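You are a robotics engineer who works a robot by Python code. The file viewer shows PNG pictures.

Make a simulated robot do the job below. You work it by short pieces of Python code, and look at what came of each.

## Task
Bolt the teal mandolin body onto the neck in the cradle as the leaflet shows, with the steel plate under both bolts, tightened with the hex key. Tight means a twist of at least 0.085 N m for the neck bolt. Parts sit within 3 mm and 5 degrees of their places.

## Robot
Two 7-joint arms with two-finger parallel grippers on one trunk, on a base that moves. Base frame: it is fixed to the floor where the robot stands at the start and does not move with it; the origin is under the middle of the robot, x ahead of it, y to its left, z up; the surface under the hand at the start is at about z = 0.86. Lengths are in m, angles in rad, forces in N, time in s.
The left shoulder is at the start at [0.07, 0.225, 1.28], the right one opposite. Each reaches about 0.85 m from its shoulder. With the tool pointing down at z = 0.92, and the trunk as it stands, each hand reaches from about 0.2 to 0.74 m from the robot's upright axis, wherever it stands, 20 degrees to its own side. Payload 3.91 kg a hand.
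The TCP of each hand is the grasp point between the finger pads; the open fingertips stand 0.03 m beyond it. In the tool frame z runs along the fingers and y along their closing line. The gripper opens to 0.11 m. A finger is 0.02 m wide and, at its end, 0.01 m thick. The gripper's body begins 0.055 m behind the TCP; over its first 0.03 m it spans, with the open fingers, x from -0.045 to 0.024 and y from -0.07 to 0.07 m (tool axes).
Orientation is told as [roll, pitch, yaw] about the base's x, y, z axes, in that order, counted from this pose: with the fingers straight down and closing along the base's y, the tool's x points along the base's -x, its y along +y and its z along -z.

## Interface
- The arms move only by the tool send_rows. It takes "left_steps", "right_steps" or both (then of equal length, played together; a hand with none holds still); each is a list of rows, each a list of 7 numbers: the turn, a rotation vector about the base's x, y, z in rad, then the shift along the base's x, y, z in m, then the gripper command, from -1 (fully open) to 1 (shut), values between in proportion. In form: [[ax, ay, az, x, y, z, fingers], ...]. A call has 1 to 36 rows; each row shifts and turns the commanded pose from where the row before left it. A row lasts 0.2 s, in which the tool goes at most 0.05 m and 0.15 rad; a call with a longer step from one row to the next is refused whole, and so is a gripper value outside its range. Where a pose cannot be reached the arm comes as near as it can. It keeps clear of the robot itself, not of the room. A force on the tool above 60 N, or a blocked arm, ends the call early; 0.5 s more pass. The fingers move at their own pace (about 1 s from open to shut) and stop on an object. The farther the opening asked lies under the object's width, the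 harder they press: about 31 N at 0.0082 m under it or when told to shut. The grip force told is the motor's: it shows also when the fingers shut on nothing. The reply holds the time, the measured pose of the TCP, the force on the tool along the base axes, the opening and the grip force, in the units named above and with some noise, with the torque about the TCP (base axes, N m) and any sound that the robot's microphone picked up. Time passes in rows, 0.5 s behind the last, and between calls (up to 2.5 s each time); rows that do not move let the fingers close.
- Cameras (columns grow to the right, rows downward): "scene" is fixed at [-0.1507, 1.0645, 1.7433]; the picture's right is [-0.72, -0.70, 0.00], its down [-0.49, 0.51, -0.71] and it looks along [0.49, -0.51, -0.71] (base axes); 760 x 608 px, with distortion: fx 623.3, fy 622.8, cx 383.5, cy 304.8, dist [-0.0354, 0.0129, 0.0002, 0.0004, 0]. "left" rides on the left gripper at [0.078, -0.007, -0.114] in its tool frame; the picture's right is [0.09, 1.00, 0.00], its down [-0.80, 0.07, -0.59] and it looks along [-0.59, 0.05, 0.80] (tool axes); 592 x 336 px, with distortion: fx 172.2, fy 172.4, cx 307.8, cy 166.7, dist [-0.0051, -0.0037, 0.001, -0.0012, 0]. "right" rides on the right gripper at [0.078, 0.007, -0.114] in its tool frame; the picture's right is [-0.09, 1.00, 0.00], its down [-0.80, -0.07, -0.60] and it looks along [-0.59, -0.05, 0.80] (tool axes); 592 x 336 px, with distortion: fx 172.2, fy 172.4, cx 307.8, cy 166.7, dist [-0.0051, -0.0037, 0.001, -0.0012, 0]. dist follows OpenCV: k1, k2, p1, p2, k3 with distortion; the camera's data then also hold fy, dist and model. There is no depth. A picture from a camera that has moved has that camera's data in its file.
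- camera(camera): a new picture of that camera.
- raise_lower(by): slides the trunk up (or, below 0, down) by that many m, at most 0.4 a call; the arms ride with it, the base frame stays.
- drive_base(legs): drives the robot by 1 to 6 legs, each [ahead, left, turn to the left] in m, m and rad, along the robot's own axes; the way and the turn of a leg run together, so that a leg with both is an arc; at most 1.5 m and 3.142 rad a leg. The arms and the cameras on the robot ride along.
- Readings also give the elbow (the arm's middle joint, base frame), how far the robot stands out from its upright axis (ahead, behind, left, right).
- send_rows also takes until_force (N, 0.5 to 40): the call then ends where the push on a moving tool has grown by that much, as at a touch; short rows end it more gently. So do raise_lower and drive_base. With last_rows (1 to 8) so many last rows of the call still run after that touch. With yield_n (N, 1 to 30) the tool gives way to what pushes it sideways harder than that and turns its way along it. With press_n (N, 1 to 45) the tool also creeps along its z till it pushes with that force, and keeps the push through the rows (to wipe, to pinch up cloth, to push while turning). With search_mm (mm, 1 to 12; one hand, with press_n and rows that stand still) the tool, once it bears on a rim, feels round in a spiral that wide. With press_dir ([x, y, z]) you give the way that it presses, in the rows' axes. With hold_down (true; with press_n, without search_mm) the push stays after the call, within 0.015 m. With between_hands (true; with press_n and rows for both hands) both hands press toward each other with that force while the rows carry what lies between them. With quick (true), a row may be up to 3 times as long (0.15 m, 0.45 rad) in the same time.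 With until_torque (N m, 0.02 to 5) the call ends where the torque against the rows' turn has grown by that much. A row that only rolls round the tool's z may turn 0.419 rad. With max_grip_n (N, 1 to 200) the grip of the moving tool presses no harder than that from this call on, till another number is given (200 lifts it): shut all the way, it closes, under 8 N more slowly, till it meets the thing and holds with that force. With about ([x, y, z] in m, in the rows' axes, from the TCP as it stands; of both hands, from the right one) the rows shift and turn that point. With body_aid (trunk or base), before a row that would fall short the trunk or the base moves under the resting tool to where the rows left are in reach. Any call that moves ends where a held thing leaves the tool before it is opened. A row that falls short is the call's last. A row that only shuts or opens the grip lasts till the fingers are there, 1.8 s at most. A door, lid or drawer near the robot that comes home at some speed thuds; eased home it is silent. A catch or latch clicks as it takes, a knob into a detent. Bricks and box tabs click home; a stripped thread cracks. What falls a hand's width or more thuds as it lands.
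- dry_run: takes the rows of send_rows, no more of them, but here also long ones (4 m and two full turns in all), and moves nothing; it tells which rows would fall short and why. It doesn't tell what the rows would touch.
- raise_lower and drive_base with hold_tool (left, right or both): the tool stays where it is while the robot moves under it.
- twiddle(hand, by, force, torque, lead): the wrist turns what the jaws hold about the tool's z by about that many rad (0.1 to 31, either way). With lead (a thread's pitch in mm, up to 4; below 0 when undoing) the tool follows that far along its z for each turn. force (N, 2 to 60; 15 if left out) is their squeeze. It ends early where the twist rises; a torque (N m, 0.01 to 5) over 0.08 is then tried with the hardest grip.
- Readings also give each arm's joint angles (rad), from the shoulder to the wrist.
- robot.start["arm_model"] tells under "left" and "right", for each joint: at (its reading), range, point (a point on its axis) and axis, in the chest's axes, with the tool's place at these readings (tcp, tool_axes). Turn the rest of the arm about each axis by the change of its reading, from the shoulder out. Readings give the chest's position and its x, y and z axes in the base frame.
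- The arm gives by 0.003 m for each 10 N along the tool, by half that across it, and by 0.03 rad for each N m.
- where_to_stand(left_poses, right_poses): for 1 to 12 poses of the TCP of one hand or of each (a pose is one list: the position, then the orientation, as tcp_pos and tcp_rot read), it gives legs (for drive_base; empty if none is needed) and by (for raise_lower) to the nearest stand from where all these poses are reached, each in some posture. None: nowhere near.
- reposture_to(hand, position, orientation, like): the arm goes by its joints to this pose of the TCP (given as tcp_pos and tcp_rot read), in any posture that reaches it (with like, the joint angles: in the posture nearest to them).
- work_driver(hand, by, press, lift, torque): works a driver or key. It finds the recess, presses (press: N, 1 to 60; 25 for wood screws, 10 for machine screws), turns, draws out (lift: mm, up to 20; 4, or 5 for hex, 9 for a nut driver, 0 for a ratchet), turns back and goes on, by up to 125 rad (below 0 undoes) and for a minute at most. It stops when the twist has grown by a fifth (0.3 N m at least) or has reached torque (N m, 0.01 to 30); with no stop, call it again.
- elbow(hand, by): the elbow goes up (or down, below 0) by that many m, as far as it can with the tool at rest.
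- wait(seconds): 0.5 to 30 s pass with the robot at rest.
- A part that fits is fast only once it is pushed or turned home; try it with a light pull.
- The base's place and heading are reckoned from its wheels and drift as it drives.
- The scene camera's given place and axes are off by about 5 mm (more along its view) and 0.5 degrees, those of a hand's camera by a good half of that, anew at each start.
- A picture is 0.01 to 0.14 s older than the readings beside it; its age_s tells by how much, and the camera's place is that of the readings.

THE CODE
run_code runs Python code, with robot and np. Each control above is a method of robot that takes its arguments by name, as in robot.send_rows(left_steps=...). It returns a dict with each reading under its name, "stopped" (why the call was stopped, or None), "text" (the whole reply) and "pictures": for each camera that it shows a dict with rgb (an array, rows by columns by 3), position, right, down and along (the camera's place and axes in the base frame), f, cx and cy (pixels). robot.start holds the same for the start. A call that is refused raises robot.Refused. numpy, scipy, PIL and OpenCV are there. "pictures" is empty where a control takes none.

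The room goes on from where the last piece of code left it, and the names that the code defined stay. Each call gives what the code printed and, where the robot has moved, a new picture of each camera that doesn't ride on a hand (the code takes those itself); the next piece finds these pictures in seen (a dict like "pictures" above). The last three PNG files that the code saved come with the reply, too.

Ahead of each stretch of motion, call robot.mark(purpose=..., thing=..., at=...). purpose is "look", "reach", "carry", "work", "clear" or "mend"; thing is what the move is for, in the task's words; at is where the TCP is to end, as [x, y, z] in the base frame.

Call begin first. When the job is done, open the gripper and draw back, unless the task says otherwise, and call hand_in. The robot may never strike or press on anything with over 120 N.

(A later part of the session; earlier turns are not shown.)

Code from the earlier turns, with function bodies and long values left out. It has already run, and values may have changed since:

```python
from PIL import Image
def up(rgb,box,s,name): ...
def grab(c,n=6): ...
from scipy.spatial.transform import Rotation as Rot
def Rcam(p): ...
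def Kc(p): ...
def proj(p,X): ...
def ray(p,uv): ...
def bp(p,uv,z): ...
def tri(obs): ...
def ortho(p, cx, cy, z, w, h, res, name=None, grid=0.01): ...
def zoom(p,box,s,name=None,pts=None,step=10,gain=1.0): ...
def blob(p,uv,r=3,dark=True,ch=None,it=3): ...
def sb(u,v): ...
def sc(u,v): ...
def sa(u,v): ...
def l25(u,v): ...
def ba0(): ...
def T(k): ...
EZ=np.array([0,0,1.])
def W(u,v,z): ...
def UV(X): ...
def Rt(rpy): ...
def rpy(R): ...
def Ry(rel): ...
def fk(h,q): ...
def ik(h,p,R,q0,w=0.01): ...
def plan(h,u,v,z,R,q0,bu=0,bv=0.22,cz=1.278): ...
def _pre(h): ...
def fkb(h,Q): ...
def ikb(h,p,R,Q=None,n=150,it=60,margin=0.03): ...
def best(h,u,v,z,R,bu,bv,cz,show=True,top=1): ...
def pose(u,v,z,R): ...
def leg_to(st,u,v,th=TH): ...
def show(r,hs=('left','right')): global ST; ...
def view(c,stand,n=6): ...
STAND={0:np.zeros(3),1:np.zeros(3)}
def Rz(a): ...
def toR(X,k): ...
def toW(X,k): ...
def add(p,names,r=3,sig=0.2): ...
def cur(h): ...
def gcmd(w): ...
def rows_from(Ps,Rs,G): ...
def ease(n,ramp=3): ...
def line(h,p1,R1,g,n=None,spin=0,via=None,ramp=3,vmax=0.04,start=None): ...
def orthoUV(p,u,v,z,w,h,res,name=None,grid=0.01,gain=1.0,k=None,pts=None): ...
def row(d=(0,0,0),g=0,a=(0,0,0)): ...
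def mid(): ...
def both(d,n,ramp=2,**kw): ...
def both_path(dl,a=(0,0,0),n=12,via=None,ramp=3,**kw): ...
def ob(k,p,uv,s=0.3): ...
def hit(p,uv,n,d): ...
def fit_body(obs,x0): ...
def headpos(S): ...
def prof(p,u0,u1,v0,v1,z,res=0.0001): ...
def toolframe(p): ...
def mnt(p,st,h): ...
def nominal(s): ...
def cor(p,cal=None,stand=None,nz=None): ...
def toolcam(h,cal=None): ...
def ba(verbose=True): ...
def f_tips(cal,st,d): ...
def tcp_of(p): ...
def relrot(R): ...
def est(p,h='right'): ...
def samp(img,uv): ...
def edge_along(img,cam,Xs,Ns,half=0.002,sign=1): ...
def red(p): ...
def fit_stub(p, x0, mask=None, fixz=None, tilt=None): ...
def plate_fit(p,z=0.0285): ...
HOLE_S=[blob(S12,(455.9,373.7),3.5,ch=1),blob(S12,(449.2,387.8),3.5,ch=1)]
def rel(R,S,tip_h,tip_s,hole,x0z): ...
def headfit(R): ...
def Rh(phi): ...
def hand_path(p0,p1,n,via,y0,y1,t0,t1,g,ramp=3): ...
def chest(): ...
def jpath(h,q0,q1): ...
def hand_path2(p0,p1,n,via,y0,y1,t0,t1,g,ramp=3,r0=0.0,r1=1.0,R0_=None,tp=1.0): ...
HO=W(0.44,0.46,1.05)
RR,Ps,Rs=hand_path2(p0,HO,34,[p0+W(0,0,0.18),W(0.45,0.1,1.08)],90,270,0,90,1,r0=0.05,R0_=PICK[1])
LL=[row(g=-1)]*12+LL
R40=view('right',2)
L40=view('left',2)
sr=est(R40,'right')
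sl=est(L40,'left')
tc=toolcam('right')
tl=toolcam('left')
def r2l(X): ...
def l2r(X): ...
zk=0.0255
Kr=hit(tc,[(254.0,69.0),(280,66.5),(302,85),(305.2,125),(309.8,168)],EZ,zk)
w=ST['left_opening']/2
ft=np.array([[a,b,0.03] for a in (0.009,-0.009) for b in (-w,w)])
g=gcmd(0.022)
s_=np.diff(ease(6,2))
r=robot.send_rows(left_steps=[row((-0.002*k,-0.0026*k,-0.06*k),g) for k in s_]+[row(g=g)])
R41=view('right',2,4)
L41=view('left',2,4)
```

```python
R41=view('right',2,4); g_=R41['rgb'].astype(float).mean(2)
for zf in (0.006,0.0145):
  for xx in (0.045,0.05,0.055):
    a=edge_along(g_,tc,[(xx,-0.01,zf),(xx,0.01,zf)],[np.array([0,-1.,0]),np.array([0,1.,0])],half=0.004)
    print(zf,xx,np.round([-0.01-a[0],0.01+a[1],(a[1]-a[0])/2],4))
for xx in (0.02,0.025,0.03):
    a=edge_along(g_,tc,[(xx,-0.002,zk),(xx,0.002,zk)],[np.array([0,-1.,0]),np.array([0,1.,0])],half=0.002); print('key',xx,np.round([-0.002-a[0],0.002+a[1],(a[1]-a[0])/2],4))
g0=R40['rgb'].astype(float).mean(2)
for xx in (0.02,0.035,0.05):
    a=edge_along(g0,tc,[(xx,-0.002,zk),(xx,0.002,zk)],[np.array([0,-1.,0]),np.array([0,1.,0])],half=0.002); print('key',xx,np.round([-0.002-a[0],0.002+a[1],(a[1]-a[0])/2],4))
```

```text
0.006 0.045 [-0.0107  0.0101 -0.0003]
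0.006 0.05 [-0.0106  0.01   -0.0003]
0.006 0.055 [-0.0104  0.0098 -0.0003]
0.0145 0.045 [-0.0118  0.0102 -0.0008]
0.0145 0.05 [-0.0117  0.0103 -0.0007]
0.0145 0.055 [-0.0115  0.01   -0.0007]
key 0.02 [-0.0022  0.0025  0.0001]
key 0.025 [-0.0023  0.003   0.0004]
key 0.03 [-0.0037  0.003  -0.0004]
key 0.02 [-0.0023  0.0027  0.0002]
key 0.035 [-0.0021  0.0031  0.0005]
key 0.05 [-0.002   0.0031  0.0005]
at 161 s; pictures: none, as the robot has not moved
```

```python
r=robot.send_rows(left_steps=[row((0.0008,0,0),gcmd(0.022)),row(g=1)],max_grip_n=200); show(r)
assert 0.002<r['left_opening']<0.007 and r['left_grasp_force']>10
R42=view('right',2,3);L42=view('left',2,3); HAND={'l':est(L42,'left'),'r':est(R42,'right')}
robot.mark(purpose='clear',thing='hex key',at=list(HO+W(0,-0.17,0)))
r=robot.send_rows(right_steps=[row(g=gcmd(0.024))]); show(r)
R43=view('right',2,4);L43=view('left',2,4)
zoom(L43,(265,95,350,190),11,'l.png',gain=1.8,pts=proj(tl,[[0,0,0],[0,0,0.03],[0,0,0.045],[0,0,0.091]]))
Image.fromarray(np.hstack([zoom(R,(245,40,345,180),7,gain=1.6) for R in (R42,R43)])).save('r.png')
```

```text
t 162.5 stopped None
left uvz [0.439  0.4861 1.1142] rot [  0.34  -0.06 179.76] F [-0.4  0.8  0.8] T [ 0.012 -0.026  0.01 ] open 0.0044 grip 31.1 q [ 2.26  0.12 -2.    1.81 -1.07  0.58  0.1 ]
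right uvz [0.4392 0.4613 1.0486] rot [ -30.6    89.9  -120.19] F [-0.7  0.4 -0.2] T [ 0.002 -0.022  0.03 ] open 0.0045 grip 19.0 q [ 1.36  1.05 -2.09  1.91  0.34  0.74 -2.01]
>> left joints allow a turn about the tool's z of: [3.491, -2.967]
t 163.3 stopped None
left uvz [0.439  0.4861 1.1141] rot [  0.34  -0.06 179.76] F [-0.4  0.6 -0.6] T [-0.005  0.044 -0.03 ] open 0.0044 grip 30.9 q [ 2.26  0.12 -2.    1.81 -1.07  0.58  0.1 ]
right uvz [0.4411 0.4612 1.0504] rot [ -81.93   89.9  -171.53] F [-1.5  0.  -0.4] T [ 0.006 -0.013  0.   ] open 0.0237 grip 0.1 q [ 1.36  1.05 -2.08  1.91  0.34  0.74 -2.01]
>> right joints allow a turn about the tool's z of: [5.236, -1.222]
at 163 s; pictures: scene, l.png, r.png
```

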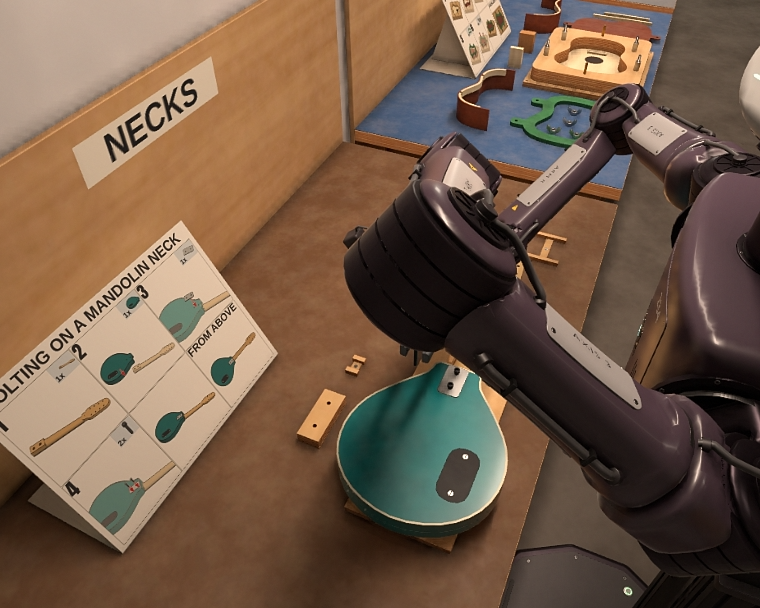

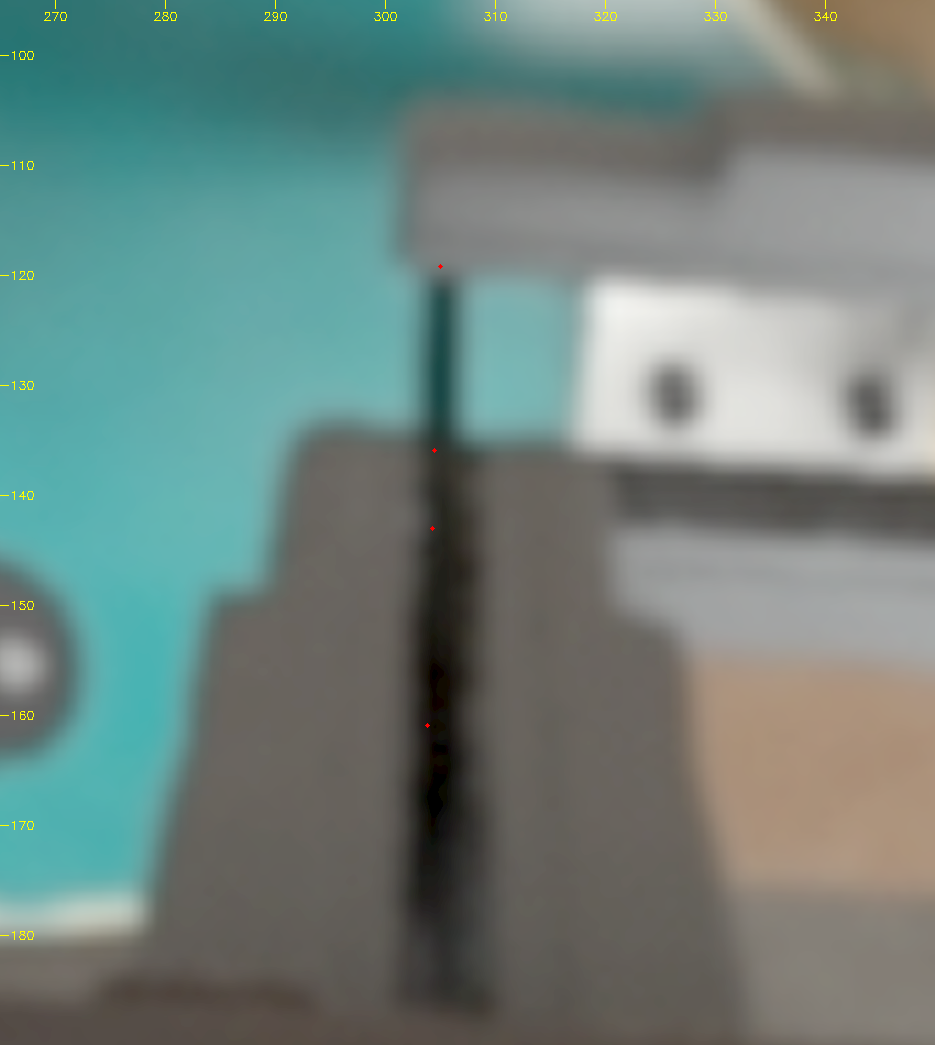

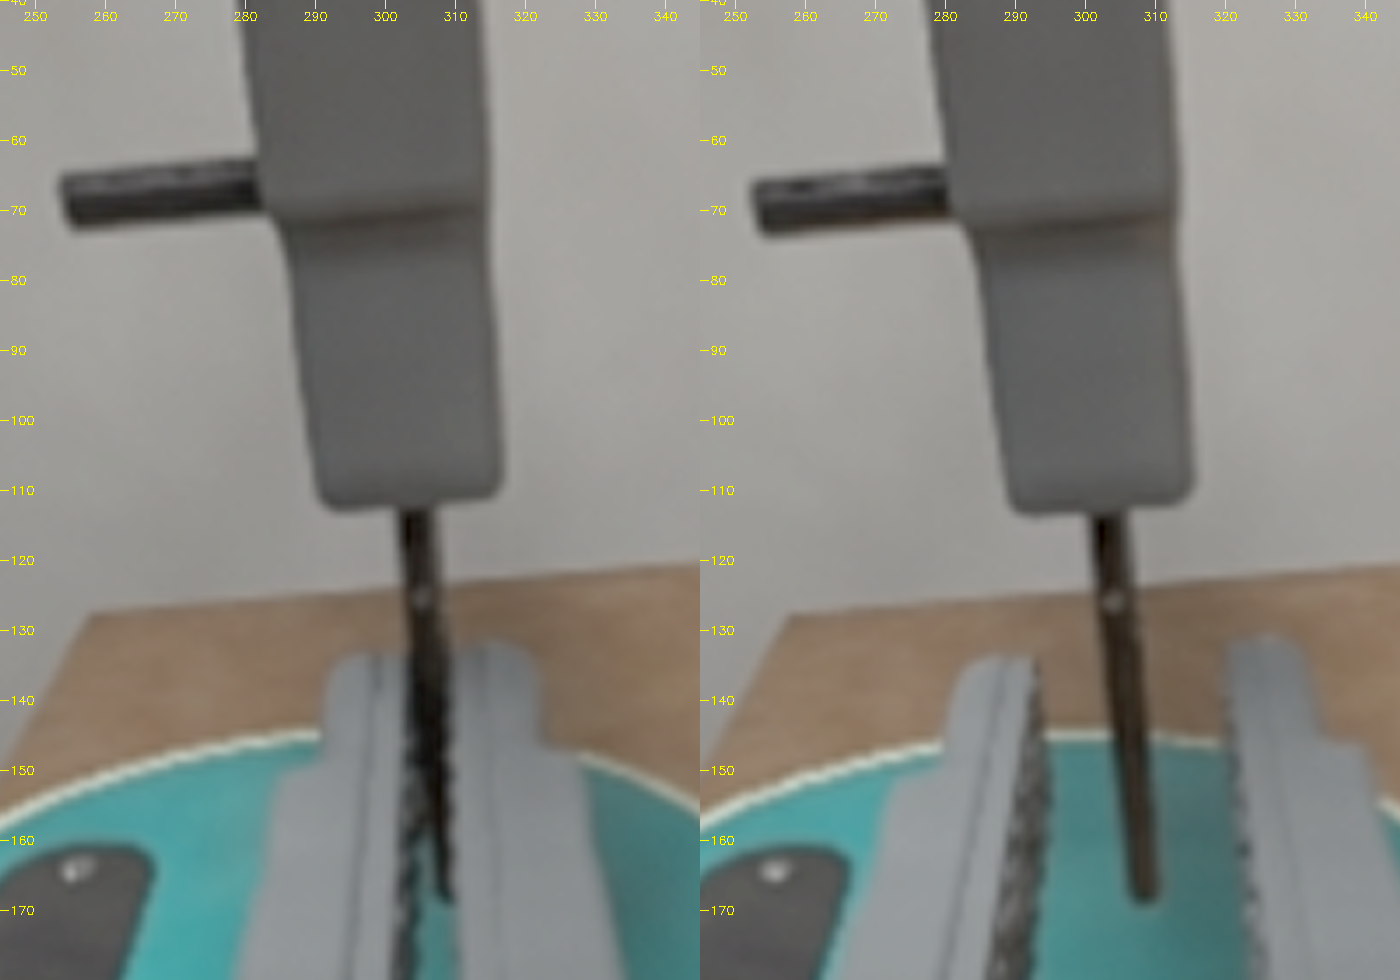

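```python
sr=est(R43,'right'); sl=est(L43,'left')
tl_=W(0.3922,0.4445,1.050); tr_=W(0.415,0.275,1.045)
robot.mark(purpose='carry',thing='hex key',at=list(tl_))
rr=line('right',tr_,Rh(90),gcmd(0.024),n=11,via=[sr[0]+W(0,-0.1,0)],start=sr)+[row(g=gcmd(0.06))]*4
for q in rr[4:]: q[6]=gcmd(0.06)
ll=[row(g=1)]*5+line('left',tl_,Ry(180),1,n=9,via=[tl_+W(0,0,0.04)],start=sl)+[row(g=1)]
t_=robot.dry_run(left_steps=ll,right_steps=rr)['text']; print(t_); assert t_.startswith('every')
r=robot.send_rows(left_steps=ll,right_steps=rr); show(r)
```

```text
every row is in reach
t 166.6 stopped None
left uvz [0.3929 0.4448 1.0506] rot [   0.06    0.06 -179.72] F [-0.4  0.3 -0.6] T [ 0.006 -0.013  0.01 ] open 0.0044 grip 31.3 q [ 2.14 -0.02 -1.99  1.84 -1.01  0.43  0.29]
right uvz [0.4135 0.2749 1.0415] rot [-94.25  89.84 176.09] F [ 0.4  0.7 -0.3] T [-0.006  0.013 -0.02 ] open 0.0594 grip 0.1 q [ 1.41  1.44 -2.14  1.8   0.2   1.23 -2.1 ]
>> left joints allow a turn about the tool's z of: [2.618, -2.793]
>> right joints allow a turn about the tool's z of: [5.236, -1.047]
at 167 s; pictures: scene
```

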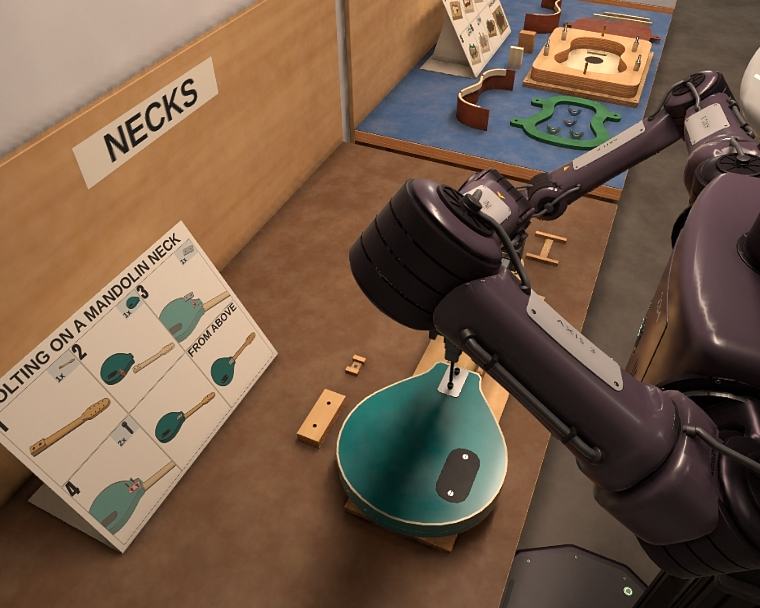

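```python
S44=view('scene',2);R44=view('right',2,8);L44=view('left',2,8)
zoom(L44,(275,95,345,150),15,'l.png',gain=1.3,pts=proj(tl,[[0,0,0.091]]))
zoom(R44,(270,105,330,175),14,'r.png',gain=1.4)
zoom(S44,(430,345,480,400),18,'b.png',gain=1.5,pts=HOLE_S)
```

```text
at 167 s; pictures: l.png, r.png, b.png
```

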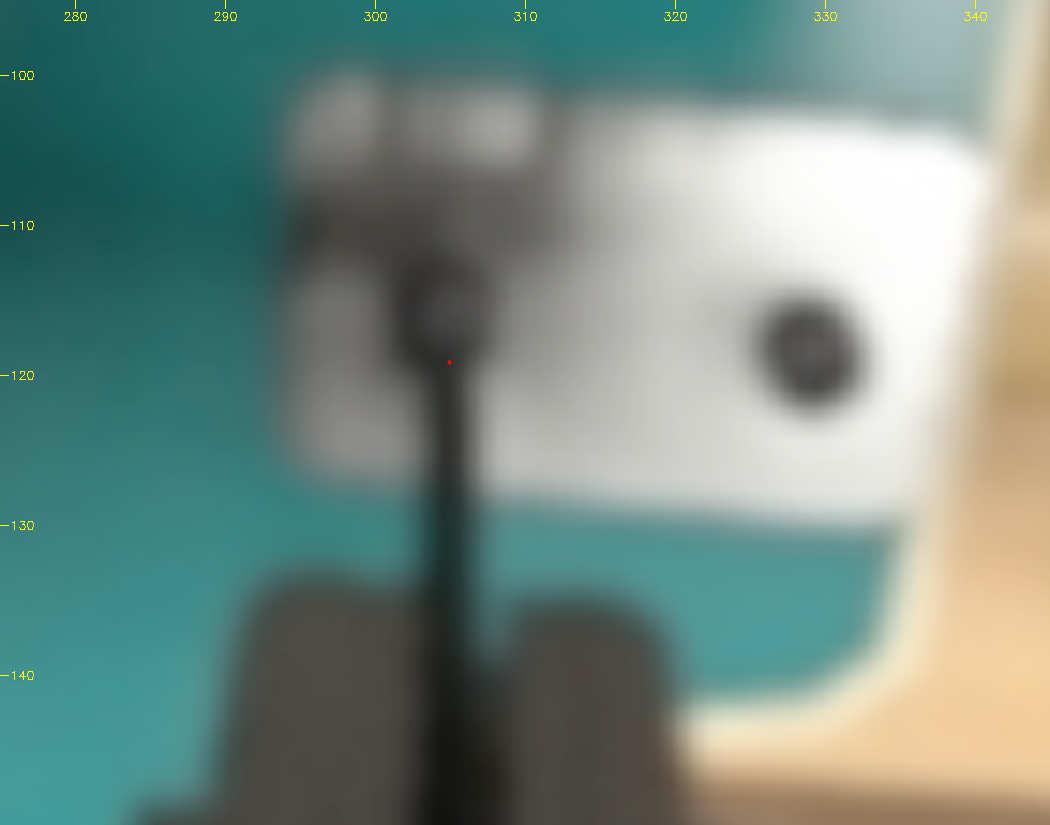

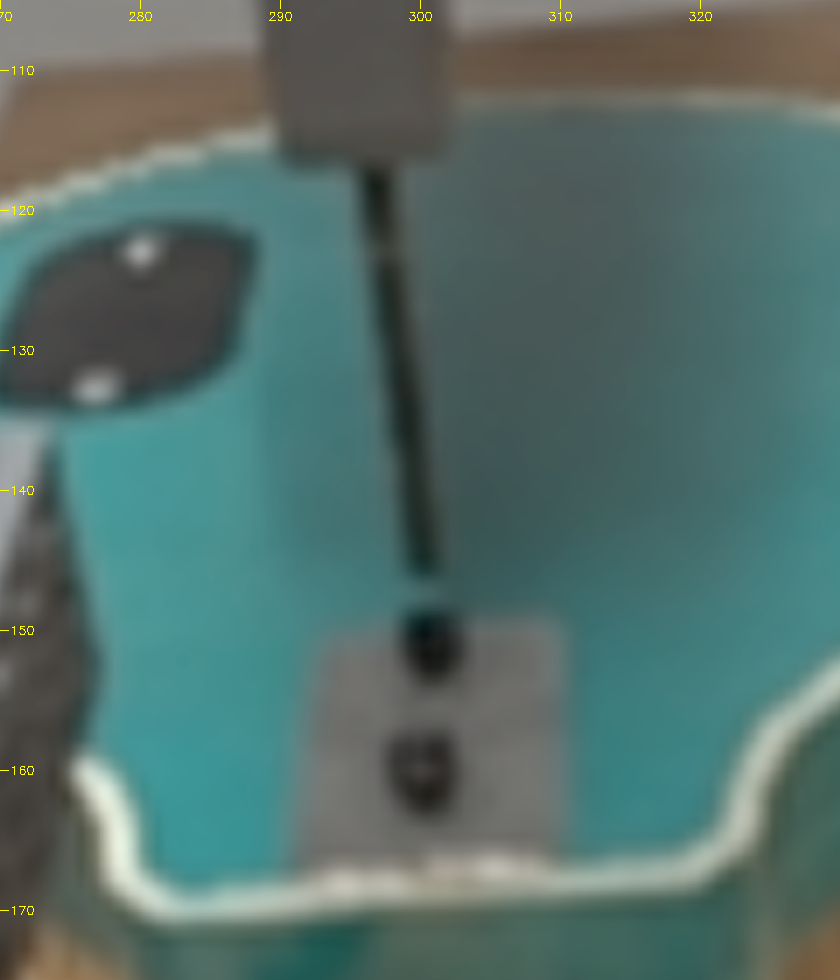

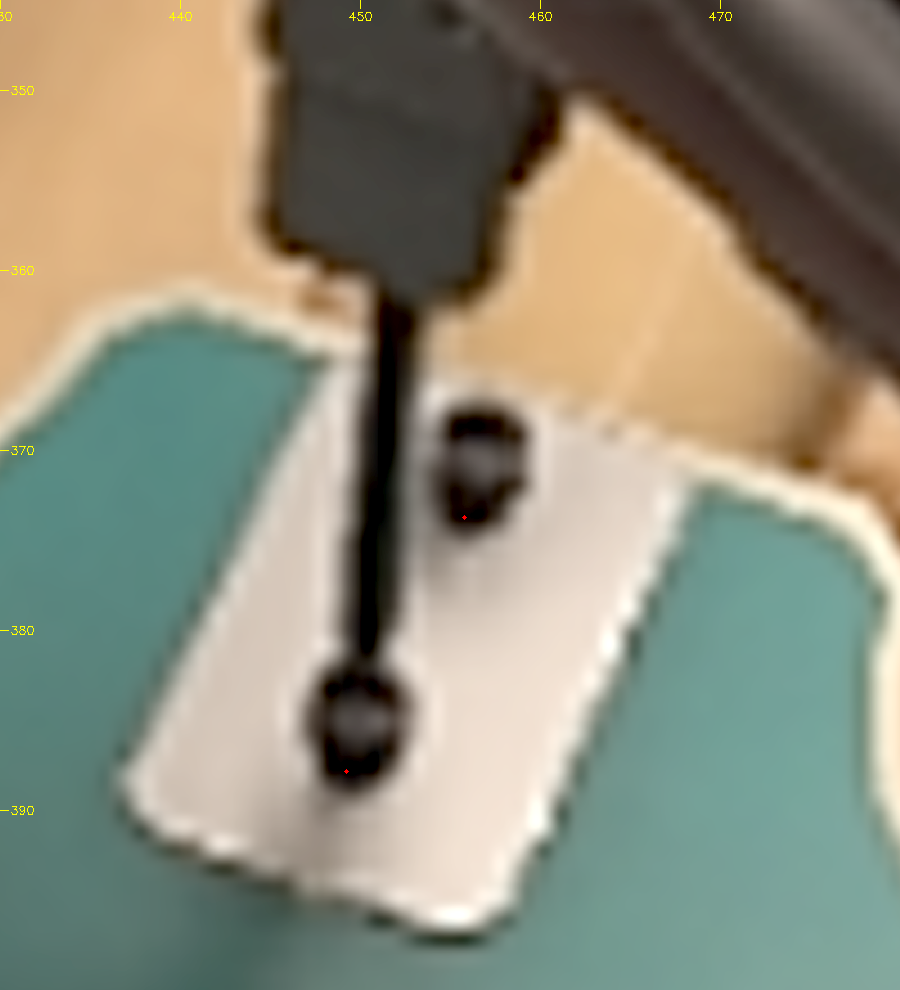

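```python
robot.mark(purpose='work',thing='inner bolt with the hex key',at=list(W(0.3925,0.445,1.036)))
r=robot.send_rows(left_steps=[row((0,0.0004,-0.004),1)]); show(r,['left'])
W0=cur('left')
r=robot.work_driver(hand='left',by=45,press=10,lift=5,torque=0.14); show(r,['left']); print(r.keys())
S45=view('scene',2);R45=view('right',2,6)
zoom(R45,(270,105,330,175),14,'r.png',gain=1.4)
zoom(S45,(430,345,480,400),18,'b.png',gain=1.5,pts=HOLE_S)
```

```text
t 167.2 stopped None
left uvz [0.3922 0.445  1.0466] rot [   0.06   -0.06 -179.72] F [-0.4 -0.5  0.8] T [0.022 0.002 0.06 ] open 0.0044 grip 31.1 q [ 2.13 -0.02 -2.    1.84 -1.    0.42  0.29]
>> left joints allow a turn about the tool's z of: [2.618, -2.793]
t 222.5 stopped None
left uvz [0.3922 0.447  1.0474] rot [ 1.89  0.74 61.03] F [ 0.1  0.7 -0.5] T [ 0.019 -0.007  0.02 ] open 0.0044 grip 31.2 q [ 2.3  -0.09 -2.15  1.86 -0.74  0.56 -1.68]
>> turned: 10.263
dict_keys(['stopped', 'text', 'time', 'left_tcp_pos', 'left_tcp_rot', 'left_contact_force', 'left_wrist_torque', 'left_opening', 'left_grasp_force', 'left_joint angles', 'left_elbow', 'right_tcp_pos', 'right_tcp_rot', 'right_contact_force', 'right_wrist_torque', 'right_opening', 'right_grasp_force', 'right_joint angles', 'right_elbow', 'trunk travel left (down, up)', 'robot x, y, heading', 'stands out', 'chest position', 'chest axes', 'turned', 'pictures'])
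at 222 s; pictures: scene, r.png, b.png
```

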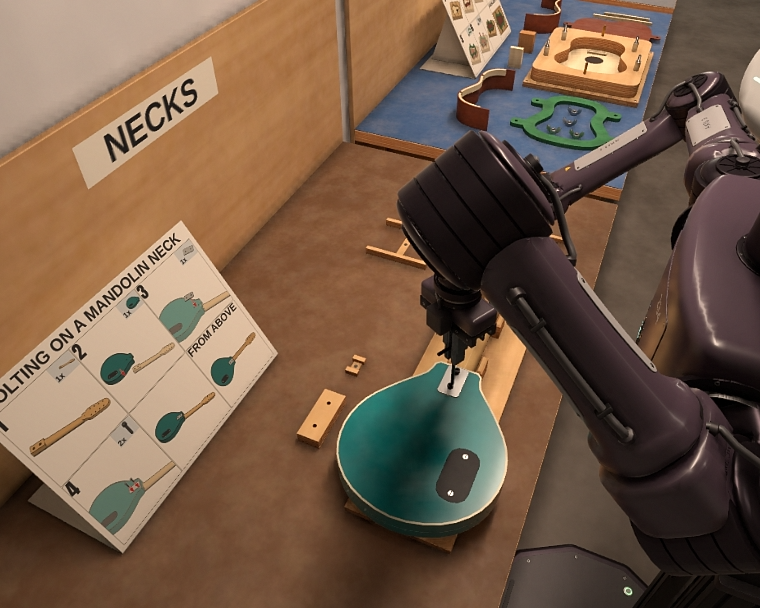

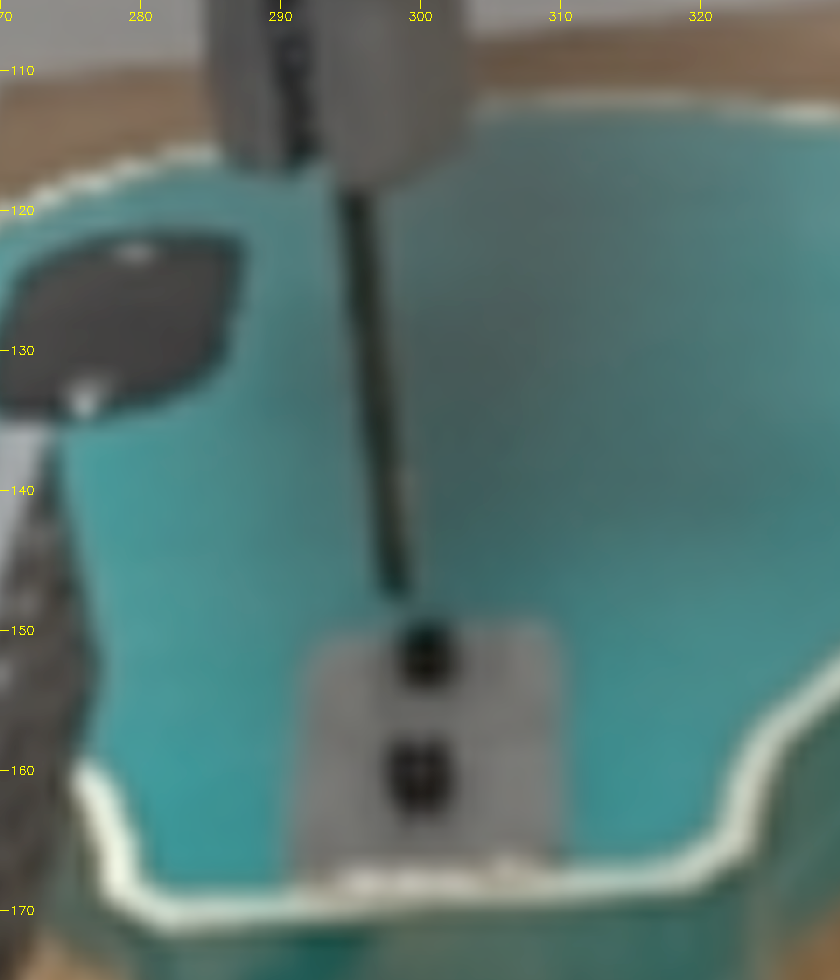

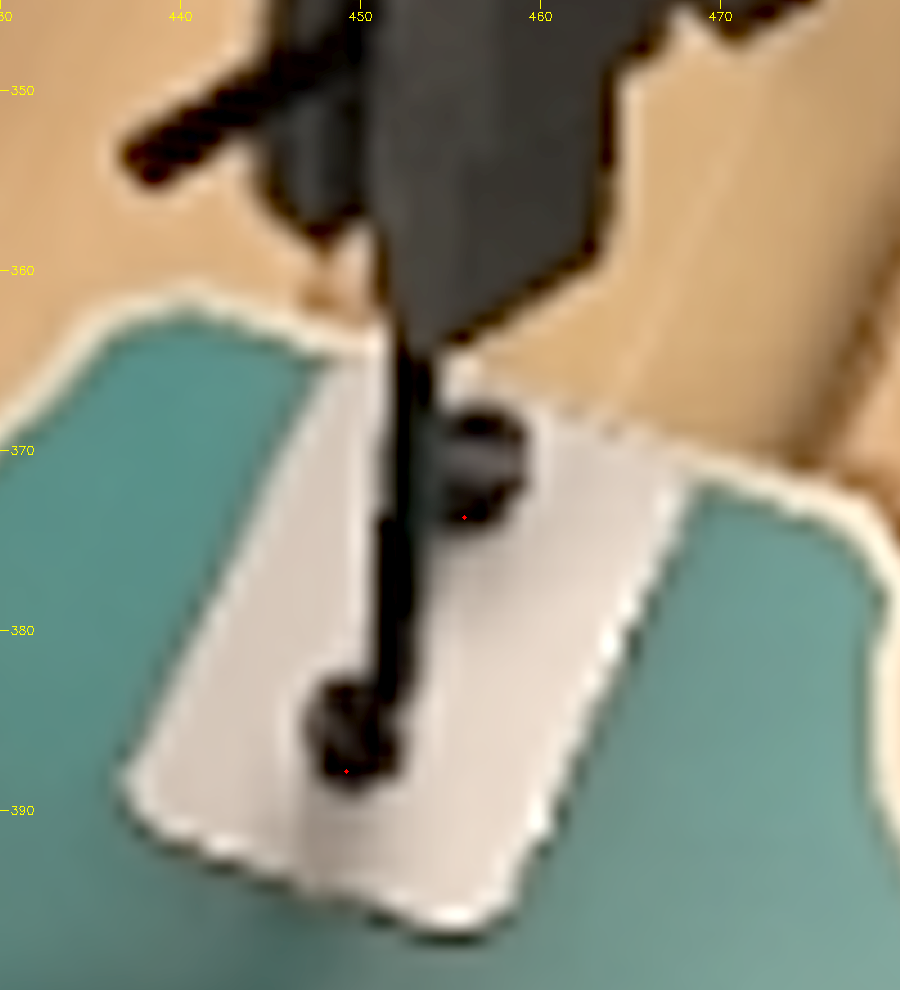

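```python
L45=view('left',2,8);R45=view('right',2,8)
def linefit(p,a,b,half=4,ch=None):
    g_=p['rgb'].astype(float).max(2) if ch is None else p['rgb'][:,:,ch].astype(float); pts=[]
    for v in np.arange(a[1],b[1]+.1,1):
        u0=a[0]+(b[0]-a[0])*(v-a[1])/(b[1]-a[1])
        for it in range(2):
            t=np.linspace(u0-half,u0+half,41); q=samp(g_,np.c_[t,np.full(41,v)]); bg=min(q[:4].mean(),q[-4:].mean()); w_=np.clip((bg+q.min())/2+0.2*(bg-q.min())-q,0,None); u0=(w_*t).sum()/max(w_.sum(),1e-6)
        pts.append((u0,v))
    pts=np.array(pts); c=np.polyfit(pts[:,1],pts[:,0],1); return np.array([[np.polyval(c,a[1]),a[1]],[np.polyval(c,b[1]),b[1]]])
def plane_of(cam,uv):
    d=ray(cam,uv); n=np.cross(d[0],d[1]); n/=np.linalg.norm(n); return n,n@cam['position']
for nm,R_,L_,a,b in (('before',R44,L44,(297,119),(300.3,143)),('after',R45,L45,(295.4,121),(298.2,145))):
    l=linefit(R_,a,b); t,Rl=tcp_of(L_); ax=[toW(t+Rl@[0,0,z],2) for z in (0.035,0.088)]; pa=proj(cor(R_),ax)
    print(nm,'seen',l.ravel(),'axis',pa.ravel(),'diff px',np.interp(pa[:,1],[l[0,1]-20,l[1,1]+20],np.polyval(np.polyfit(l[:,1],l[:,0],1),[l[0,1]-20,l[1,1]+20]))-pa[:,0],UV(t),relrot(Rl))
zoom(L45,(275,95,345,150),15,'l.png',gain=1.3,pts=proj(tl,[[0,0,0.091]]))
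```

```text
before seen [297.0394 119.     300.1757 143.    ] axis [297.7805 118.0782 301.1723 145.3783] diff px [-0.8615 -0.6857] [0.394  0.4438 1.0498] [   0.1234   -0.1318 -179.7089]
after seen [295.59   121.     298.0533 145.    ] axis [296.3555 120.0411 299.0908 146.7393] diff px [-0.8639 -0.859 ] [0.3927 0.4458 1.0471] [ 1.8538  0.6143 61.1301]
at 222 s; pictures: l.png
```

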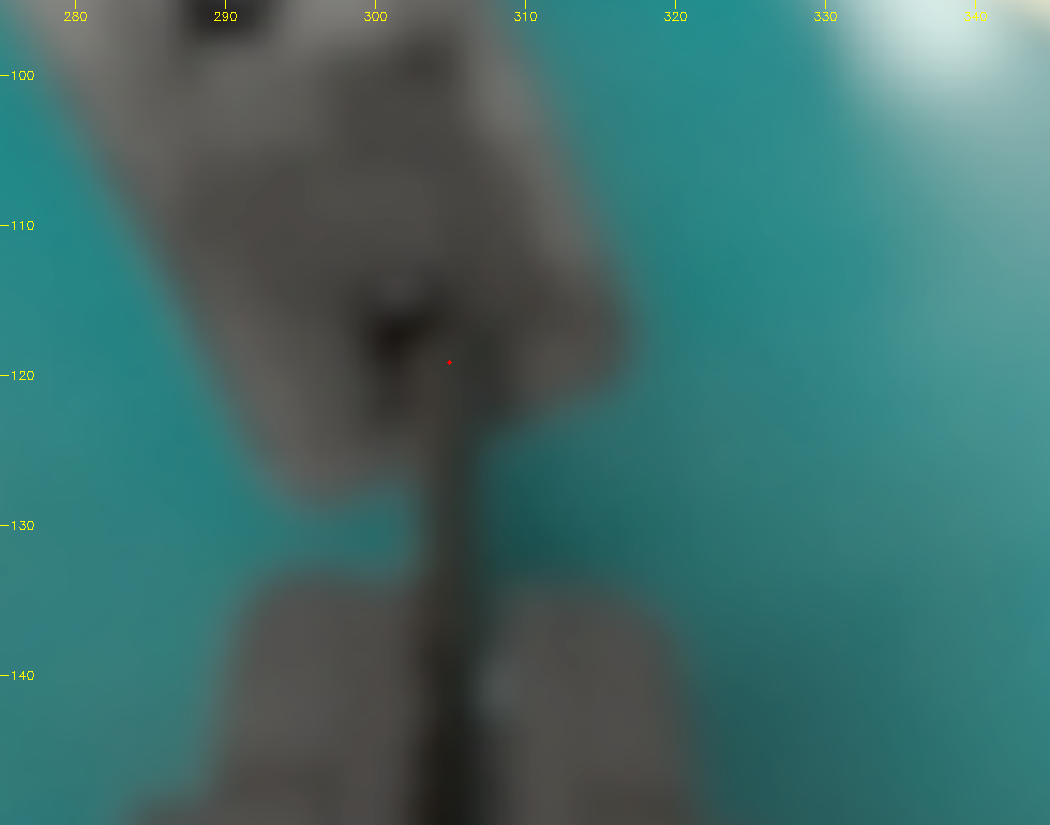

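```python
def yaw_now(): return relrot(cur('left')[1])[2]
def upright(L_,u,v,z,n=3,yaw=None):
    sl=est(L_,'left'); y=yaw_now() if yaw is None else yaw
    return robot.send_rows(left_steps=line('left',W(u,v,z),Ry(y),1,n=n,start=sl,ramp=1.5)+[row(g=1)])
r=upright(L45,0.3928,0.4448,1.0445); show(r,['left'])
S46=view('scene',2);R46=view('right',2,6);L46=view('left',2,6)
def trio(S,R,L,name='a.png'):
    Image.fromarray(np.hstack([zoom(R,(285,125,315,170),16,gain=1.4),zoom(S,(438,355,468,400),16,gain=1.5),zoom(L,(290,100,320,145),16,gain=1.4,pts=proj(tl,[[0,0,0.091]]))])).save(name)
trio(S46,R46,L46)
```

```text
t 223.3 stopped None
left uvz [0.3915 0.4425 1.0448] rot [-0.06  0.   61.03] F [-0.1  0.7 -0.1] T [-0.021  0.029 -0.03 ] open 0.0044 grip 30.9 q [ 2.3  -0.1  -2.14  1.88 -0.74  0.51 -1.67]
>> left joints allow a turn about the tool's z of: [1.396, -4.887]
at 223 s; pictures: scene, a.png
```

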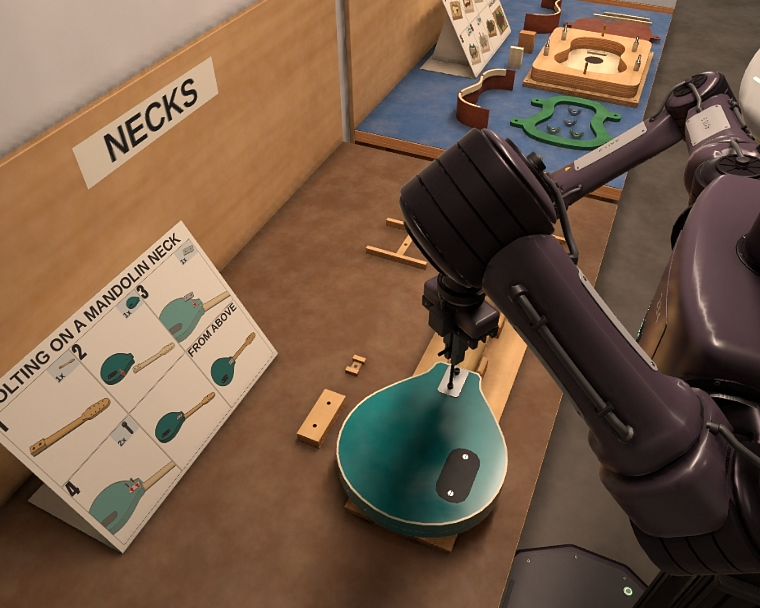

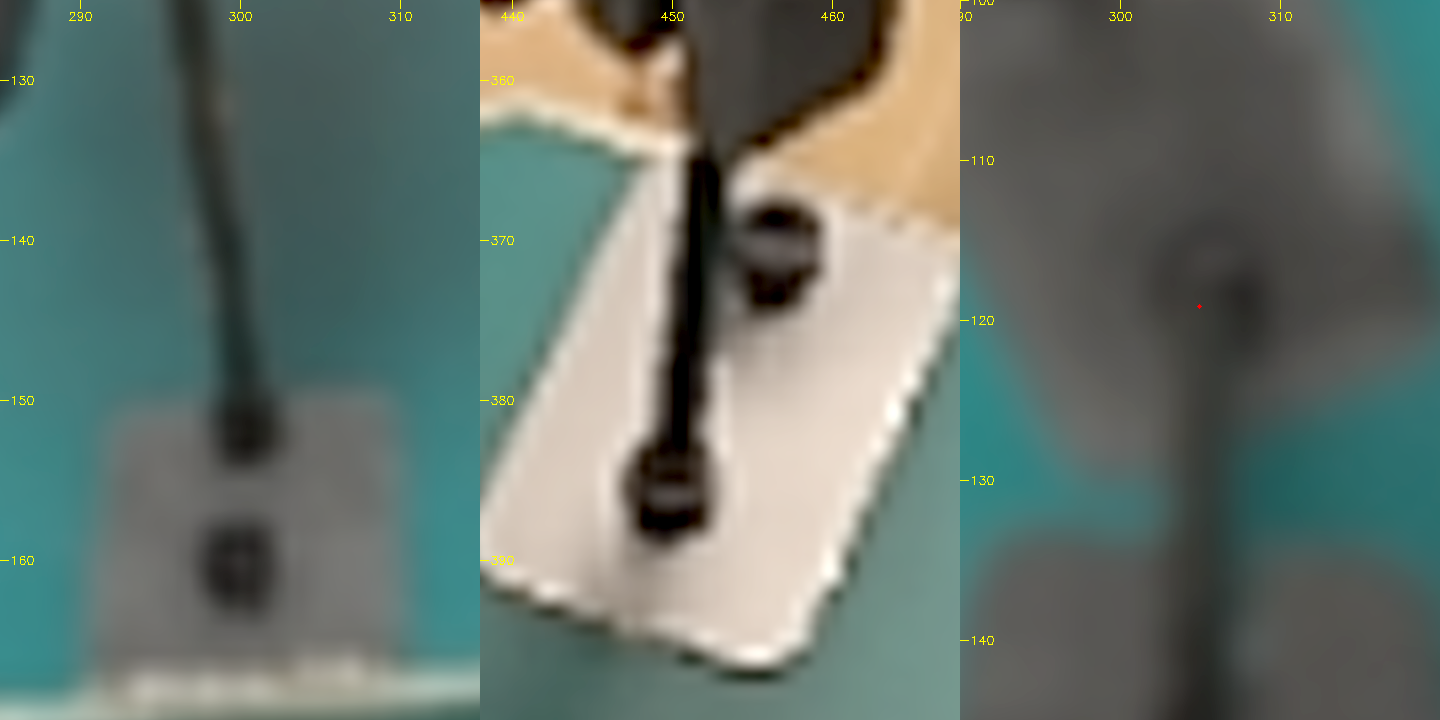

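```python
r=robot.send_rows(left_steps=[row((0.0002,0.0013,0),1)]); show(r,['left'])
r=robot.work_driver(hand='left',by=45,press=10,lift=5,torque=0.14); show(r,['left'])
S47=view('scene',2);R47=view('right',2,6);L47=view('left',2,6); trio(S47,R47,L47)
```

```text
t 224.0 stopped None
left uvz [0.3905 0.4443 1.0434] rot [-0.06  0.   61.03] F [ 0.3 -0.5  0.2] T [ 0.015 -0.016  0.01 ] open 0.0044 grip 31.1 q [ 2.3  -0.1  -2.14  1.88 -0.74  0.51 -1.67]
>> left joints allow a turn about the tool's z of: [1.396, -4.887]
t 252.8 stopped the bit has found no recess
left uvz [0.3982 0.4414 1.0387] rot [ 4.41  0.69 69.05] F [-0.6 -0.7  0.1] T [-0.011 -0.028  0.01 ] open 0.0044 grip 31.0 q [ 2.27 -0.12 -2.16  1.8  -0.75  0.61 -1.58]
>> turned: 3.159
>> stopped: the bit has found no recess
at 253 s; pictures: scene, a.png
```

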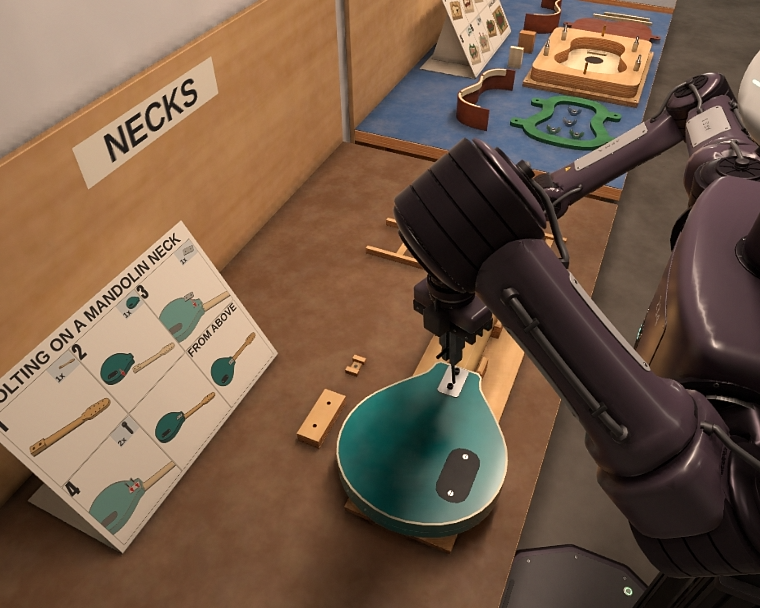

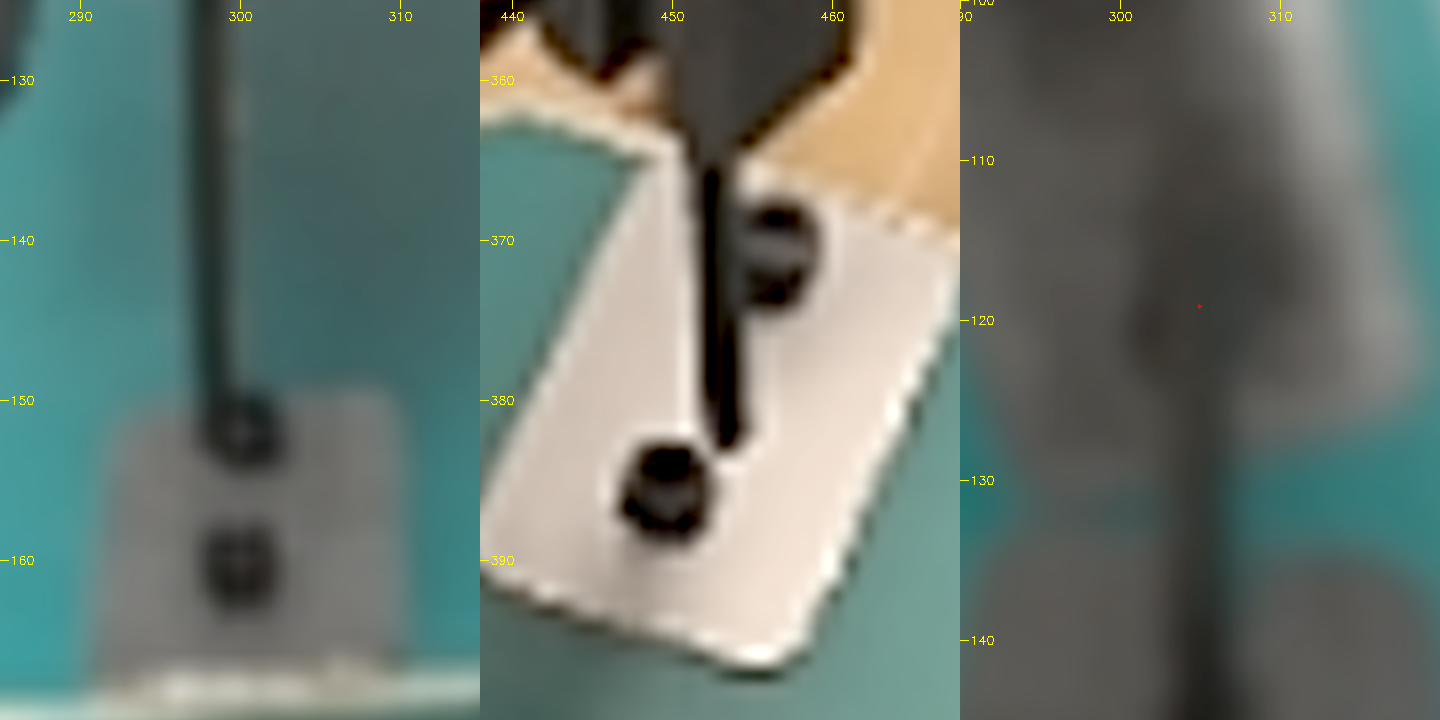

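```python
l=linefit(R47,(297.5,123),(298.5,147)); t,Rl=tcp_of(L47); pa=proj(cor(R47),[toW(t+Rl@[0,0,z],2) for z in (0.035,0.088)])
print('key vs axis px',np.polyval(np.polyfit(l[:,1],l[:,0],1),pa[:,1])-pa[:,0])
robot.mark(purpose='mend',thing='hex key over the inner bolt',at=list(W(0.3925,0.445,1.048)))
sl=est(L47,'left'); y=yaw_now()
ll=line('left',W(0.3925,0.4448,1.048),Ry(y),1,n=4,start=sl,via=[sl[0]+W(0,0,0.012)],ramp=1.5)
def roll(deg,step=0.36,ramp=1.5):
    n=int(np.ceil(abs(np.radians(deg))/step))+1; return [row(g=1,a=(0,0,np.radians(deg)*k)) for k in np.diff(ease(n,ramp))]
ll+=roll(315-y)+[row(g=1)]
t_=robot.dry_run(left_steps=ll)['text']; print(t_); assert t_.startswith('every')
r=robot.send_rows(left_steps=ll); show(r,['left'])
S48=view('scene',2);R48=view('right',2,6);L48=view('left',2,6); trio(S48,R48,L48)
```

```text
key vs axis px [-0.6224 -1.2943]
every row is in reach
t 256.6 stopped None
left uvz [0.3928 0.4444 1.0497] rot [  0.06   0.46 -45.19] F [-0.5  0.3 -0.3] T [-0.004 -0.009 -0.01 ] open 0.0044 grip 31.1 q [ 1.97  0.03 -1.83  1.8  -1.24  0.34  2.55]
>> left joints allow a turn about the tool's z of: [4.014, -0.524]
at 257 s; pictures: scene, a.png
```

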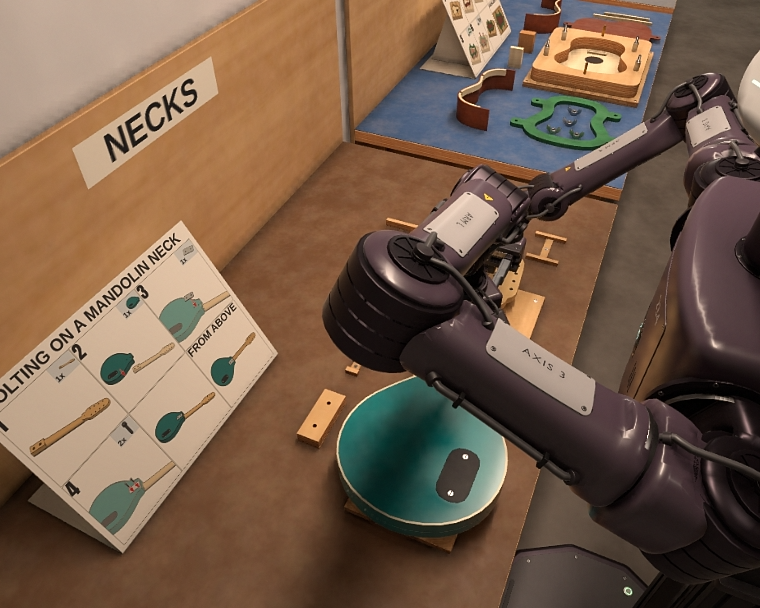

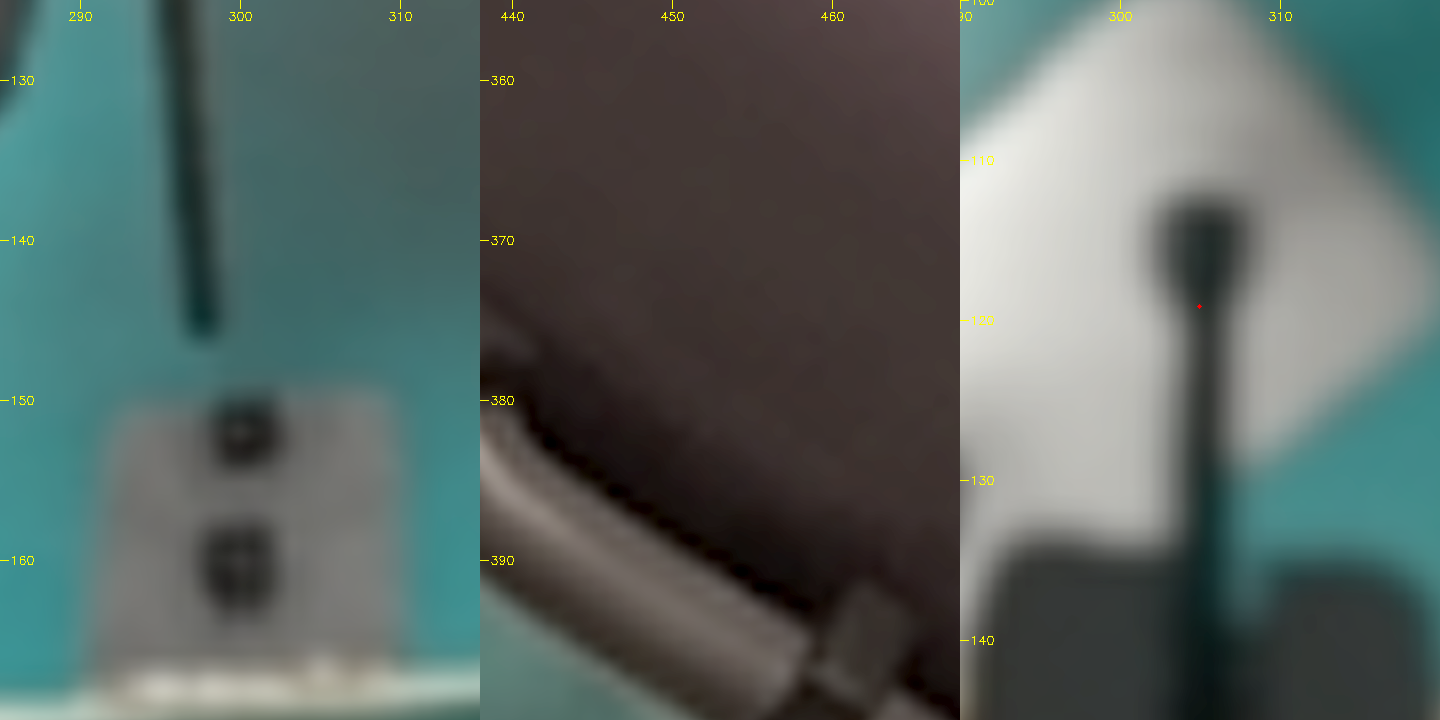

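```python
R48=view('right',2,10);L48=view('left',2,6)
zoom(R48,(270,90,330,175),12,'r.png',gain=1.5)
def key_in_hand(R_,L_,a,b,tipv,off=(-0.8,0)):
    l=linefit(R_,a,b,half=3.5); t,Rl=est(L_,'left'); c=cor(R_)
    n_=Rz(STAND[2][2])@Rl[:,1]; uv=np.r_[l,[[np.polyval(np.polyfit(l[:,1],l[:,0],1),tipv),tipv]]]-off
    X=hit(c,uv,n_,n_@toW(t,2)); Xt=np.array([(toR(x,2)-t)@Rl for x in X]); print('line',l.ravel()); print(Xt,'tilt deg',np.degrees(np.arctan2(Xt[1,0]-Xt[0,0],Xt[1,2]-Xt[0,2])))
    return Xt
Xt=key_in_hand(R48,L48,(295.2,120),(297.5,143),145.3)
```

```text
line [295.5869 120.     297.555  143.    ]
[[ 0.0006 -0.      0.0369]
 [ 0.0039 -0.      0.0828]
 [ 0.0043 -0.      0.0879]] tilt deg 4.086652859055277
at 257 s; pictures: r.png
```

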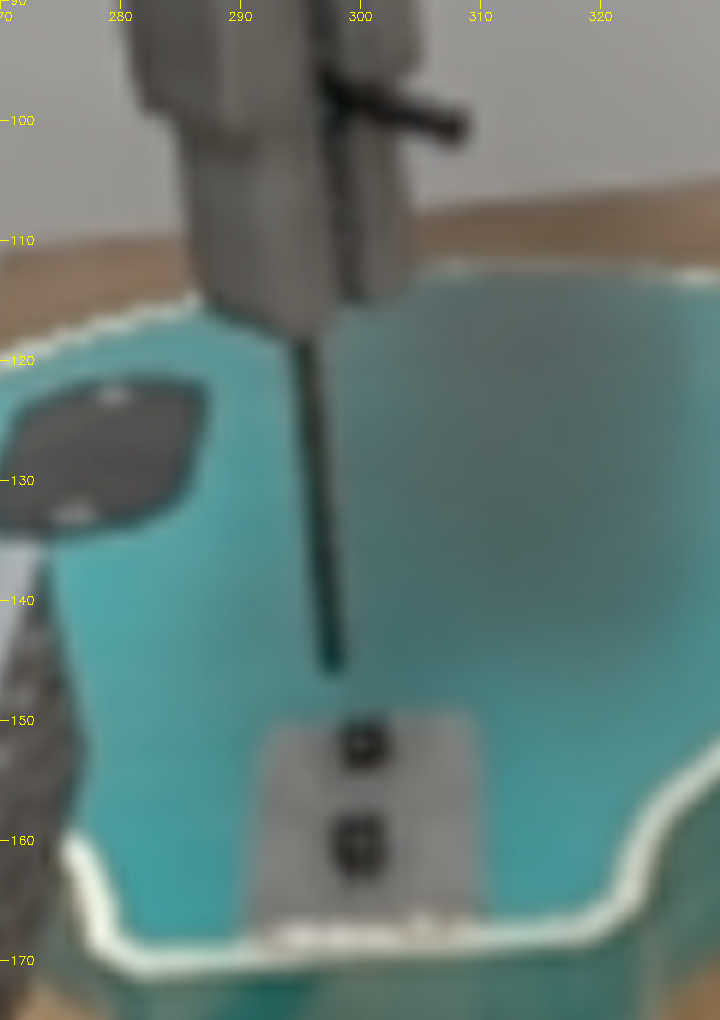

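```python
sl=est(L48,'left'); TIP=np.array([0.0044,0,0.089]); KT_=Rot.from_rotvec([0,np.radians(-4.1),0]).as_matrix()
tip_now=sl[0]+sl[1]@TIP; tip_t=tip_now+W(0.00327,-0.00355,-0.0068); print(UV(tip_now),UV(tip_t))
Rn=Ry(-45)@KT_
r=robot.send_rows(left_steps=line('left',tip_t-Rn@TIP,Rn,1,n=4,start=sl,ramp=1.5)+[row(g=1)]*2); show(r,['left'])
S49=view('scene',2,2);R49=view('right',2,8);L49=view('left',2,6); trio(S49,R49,L49)
print(linefit(R49,(296,121),(299.3,145),half=3.5))
```

```text
[0.3892 0.4475 0.9603] [0.3924 0.444  0.9535]
t 258.1 stopped None
left uvz [0.3916 0.4469 1.043 ] rot [ -0.23  -4.01 -45.19] F [-0.6 -0.2 -0.6] T [-0.034  0.023 -0.01 ] open 0.0044 grip 31.2 q [ 1.97  0.08 -1.85  1.89 -1.17  0.24  2.6 ]
>> left joints allow a turn about the tool's z of: [4.363, -0.349]
[[295.0961 121.    ]
 [299.2554 145.    ]]
at 258 s; pictures: scene, a.png
```

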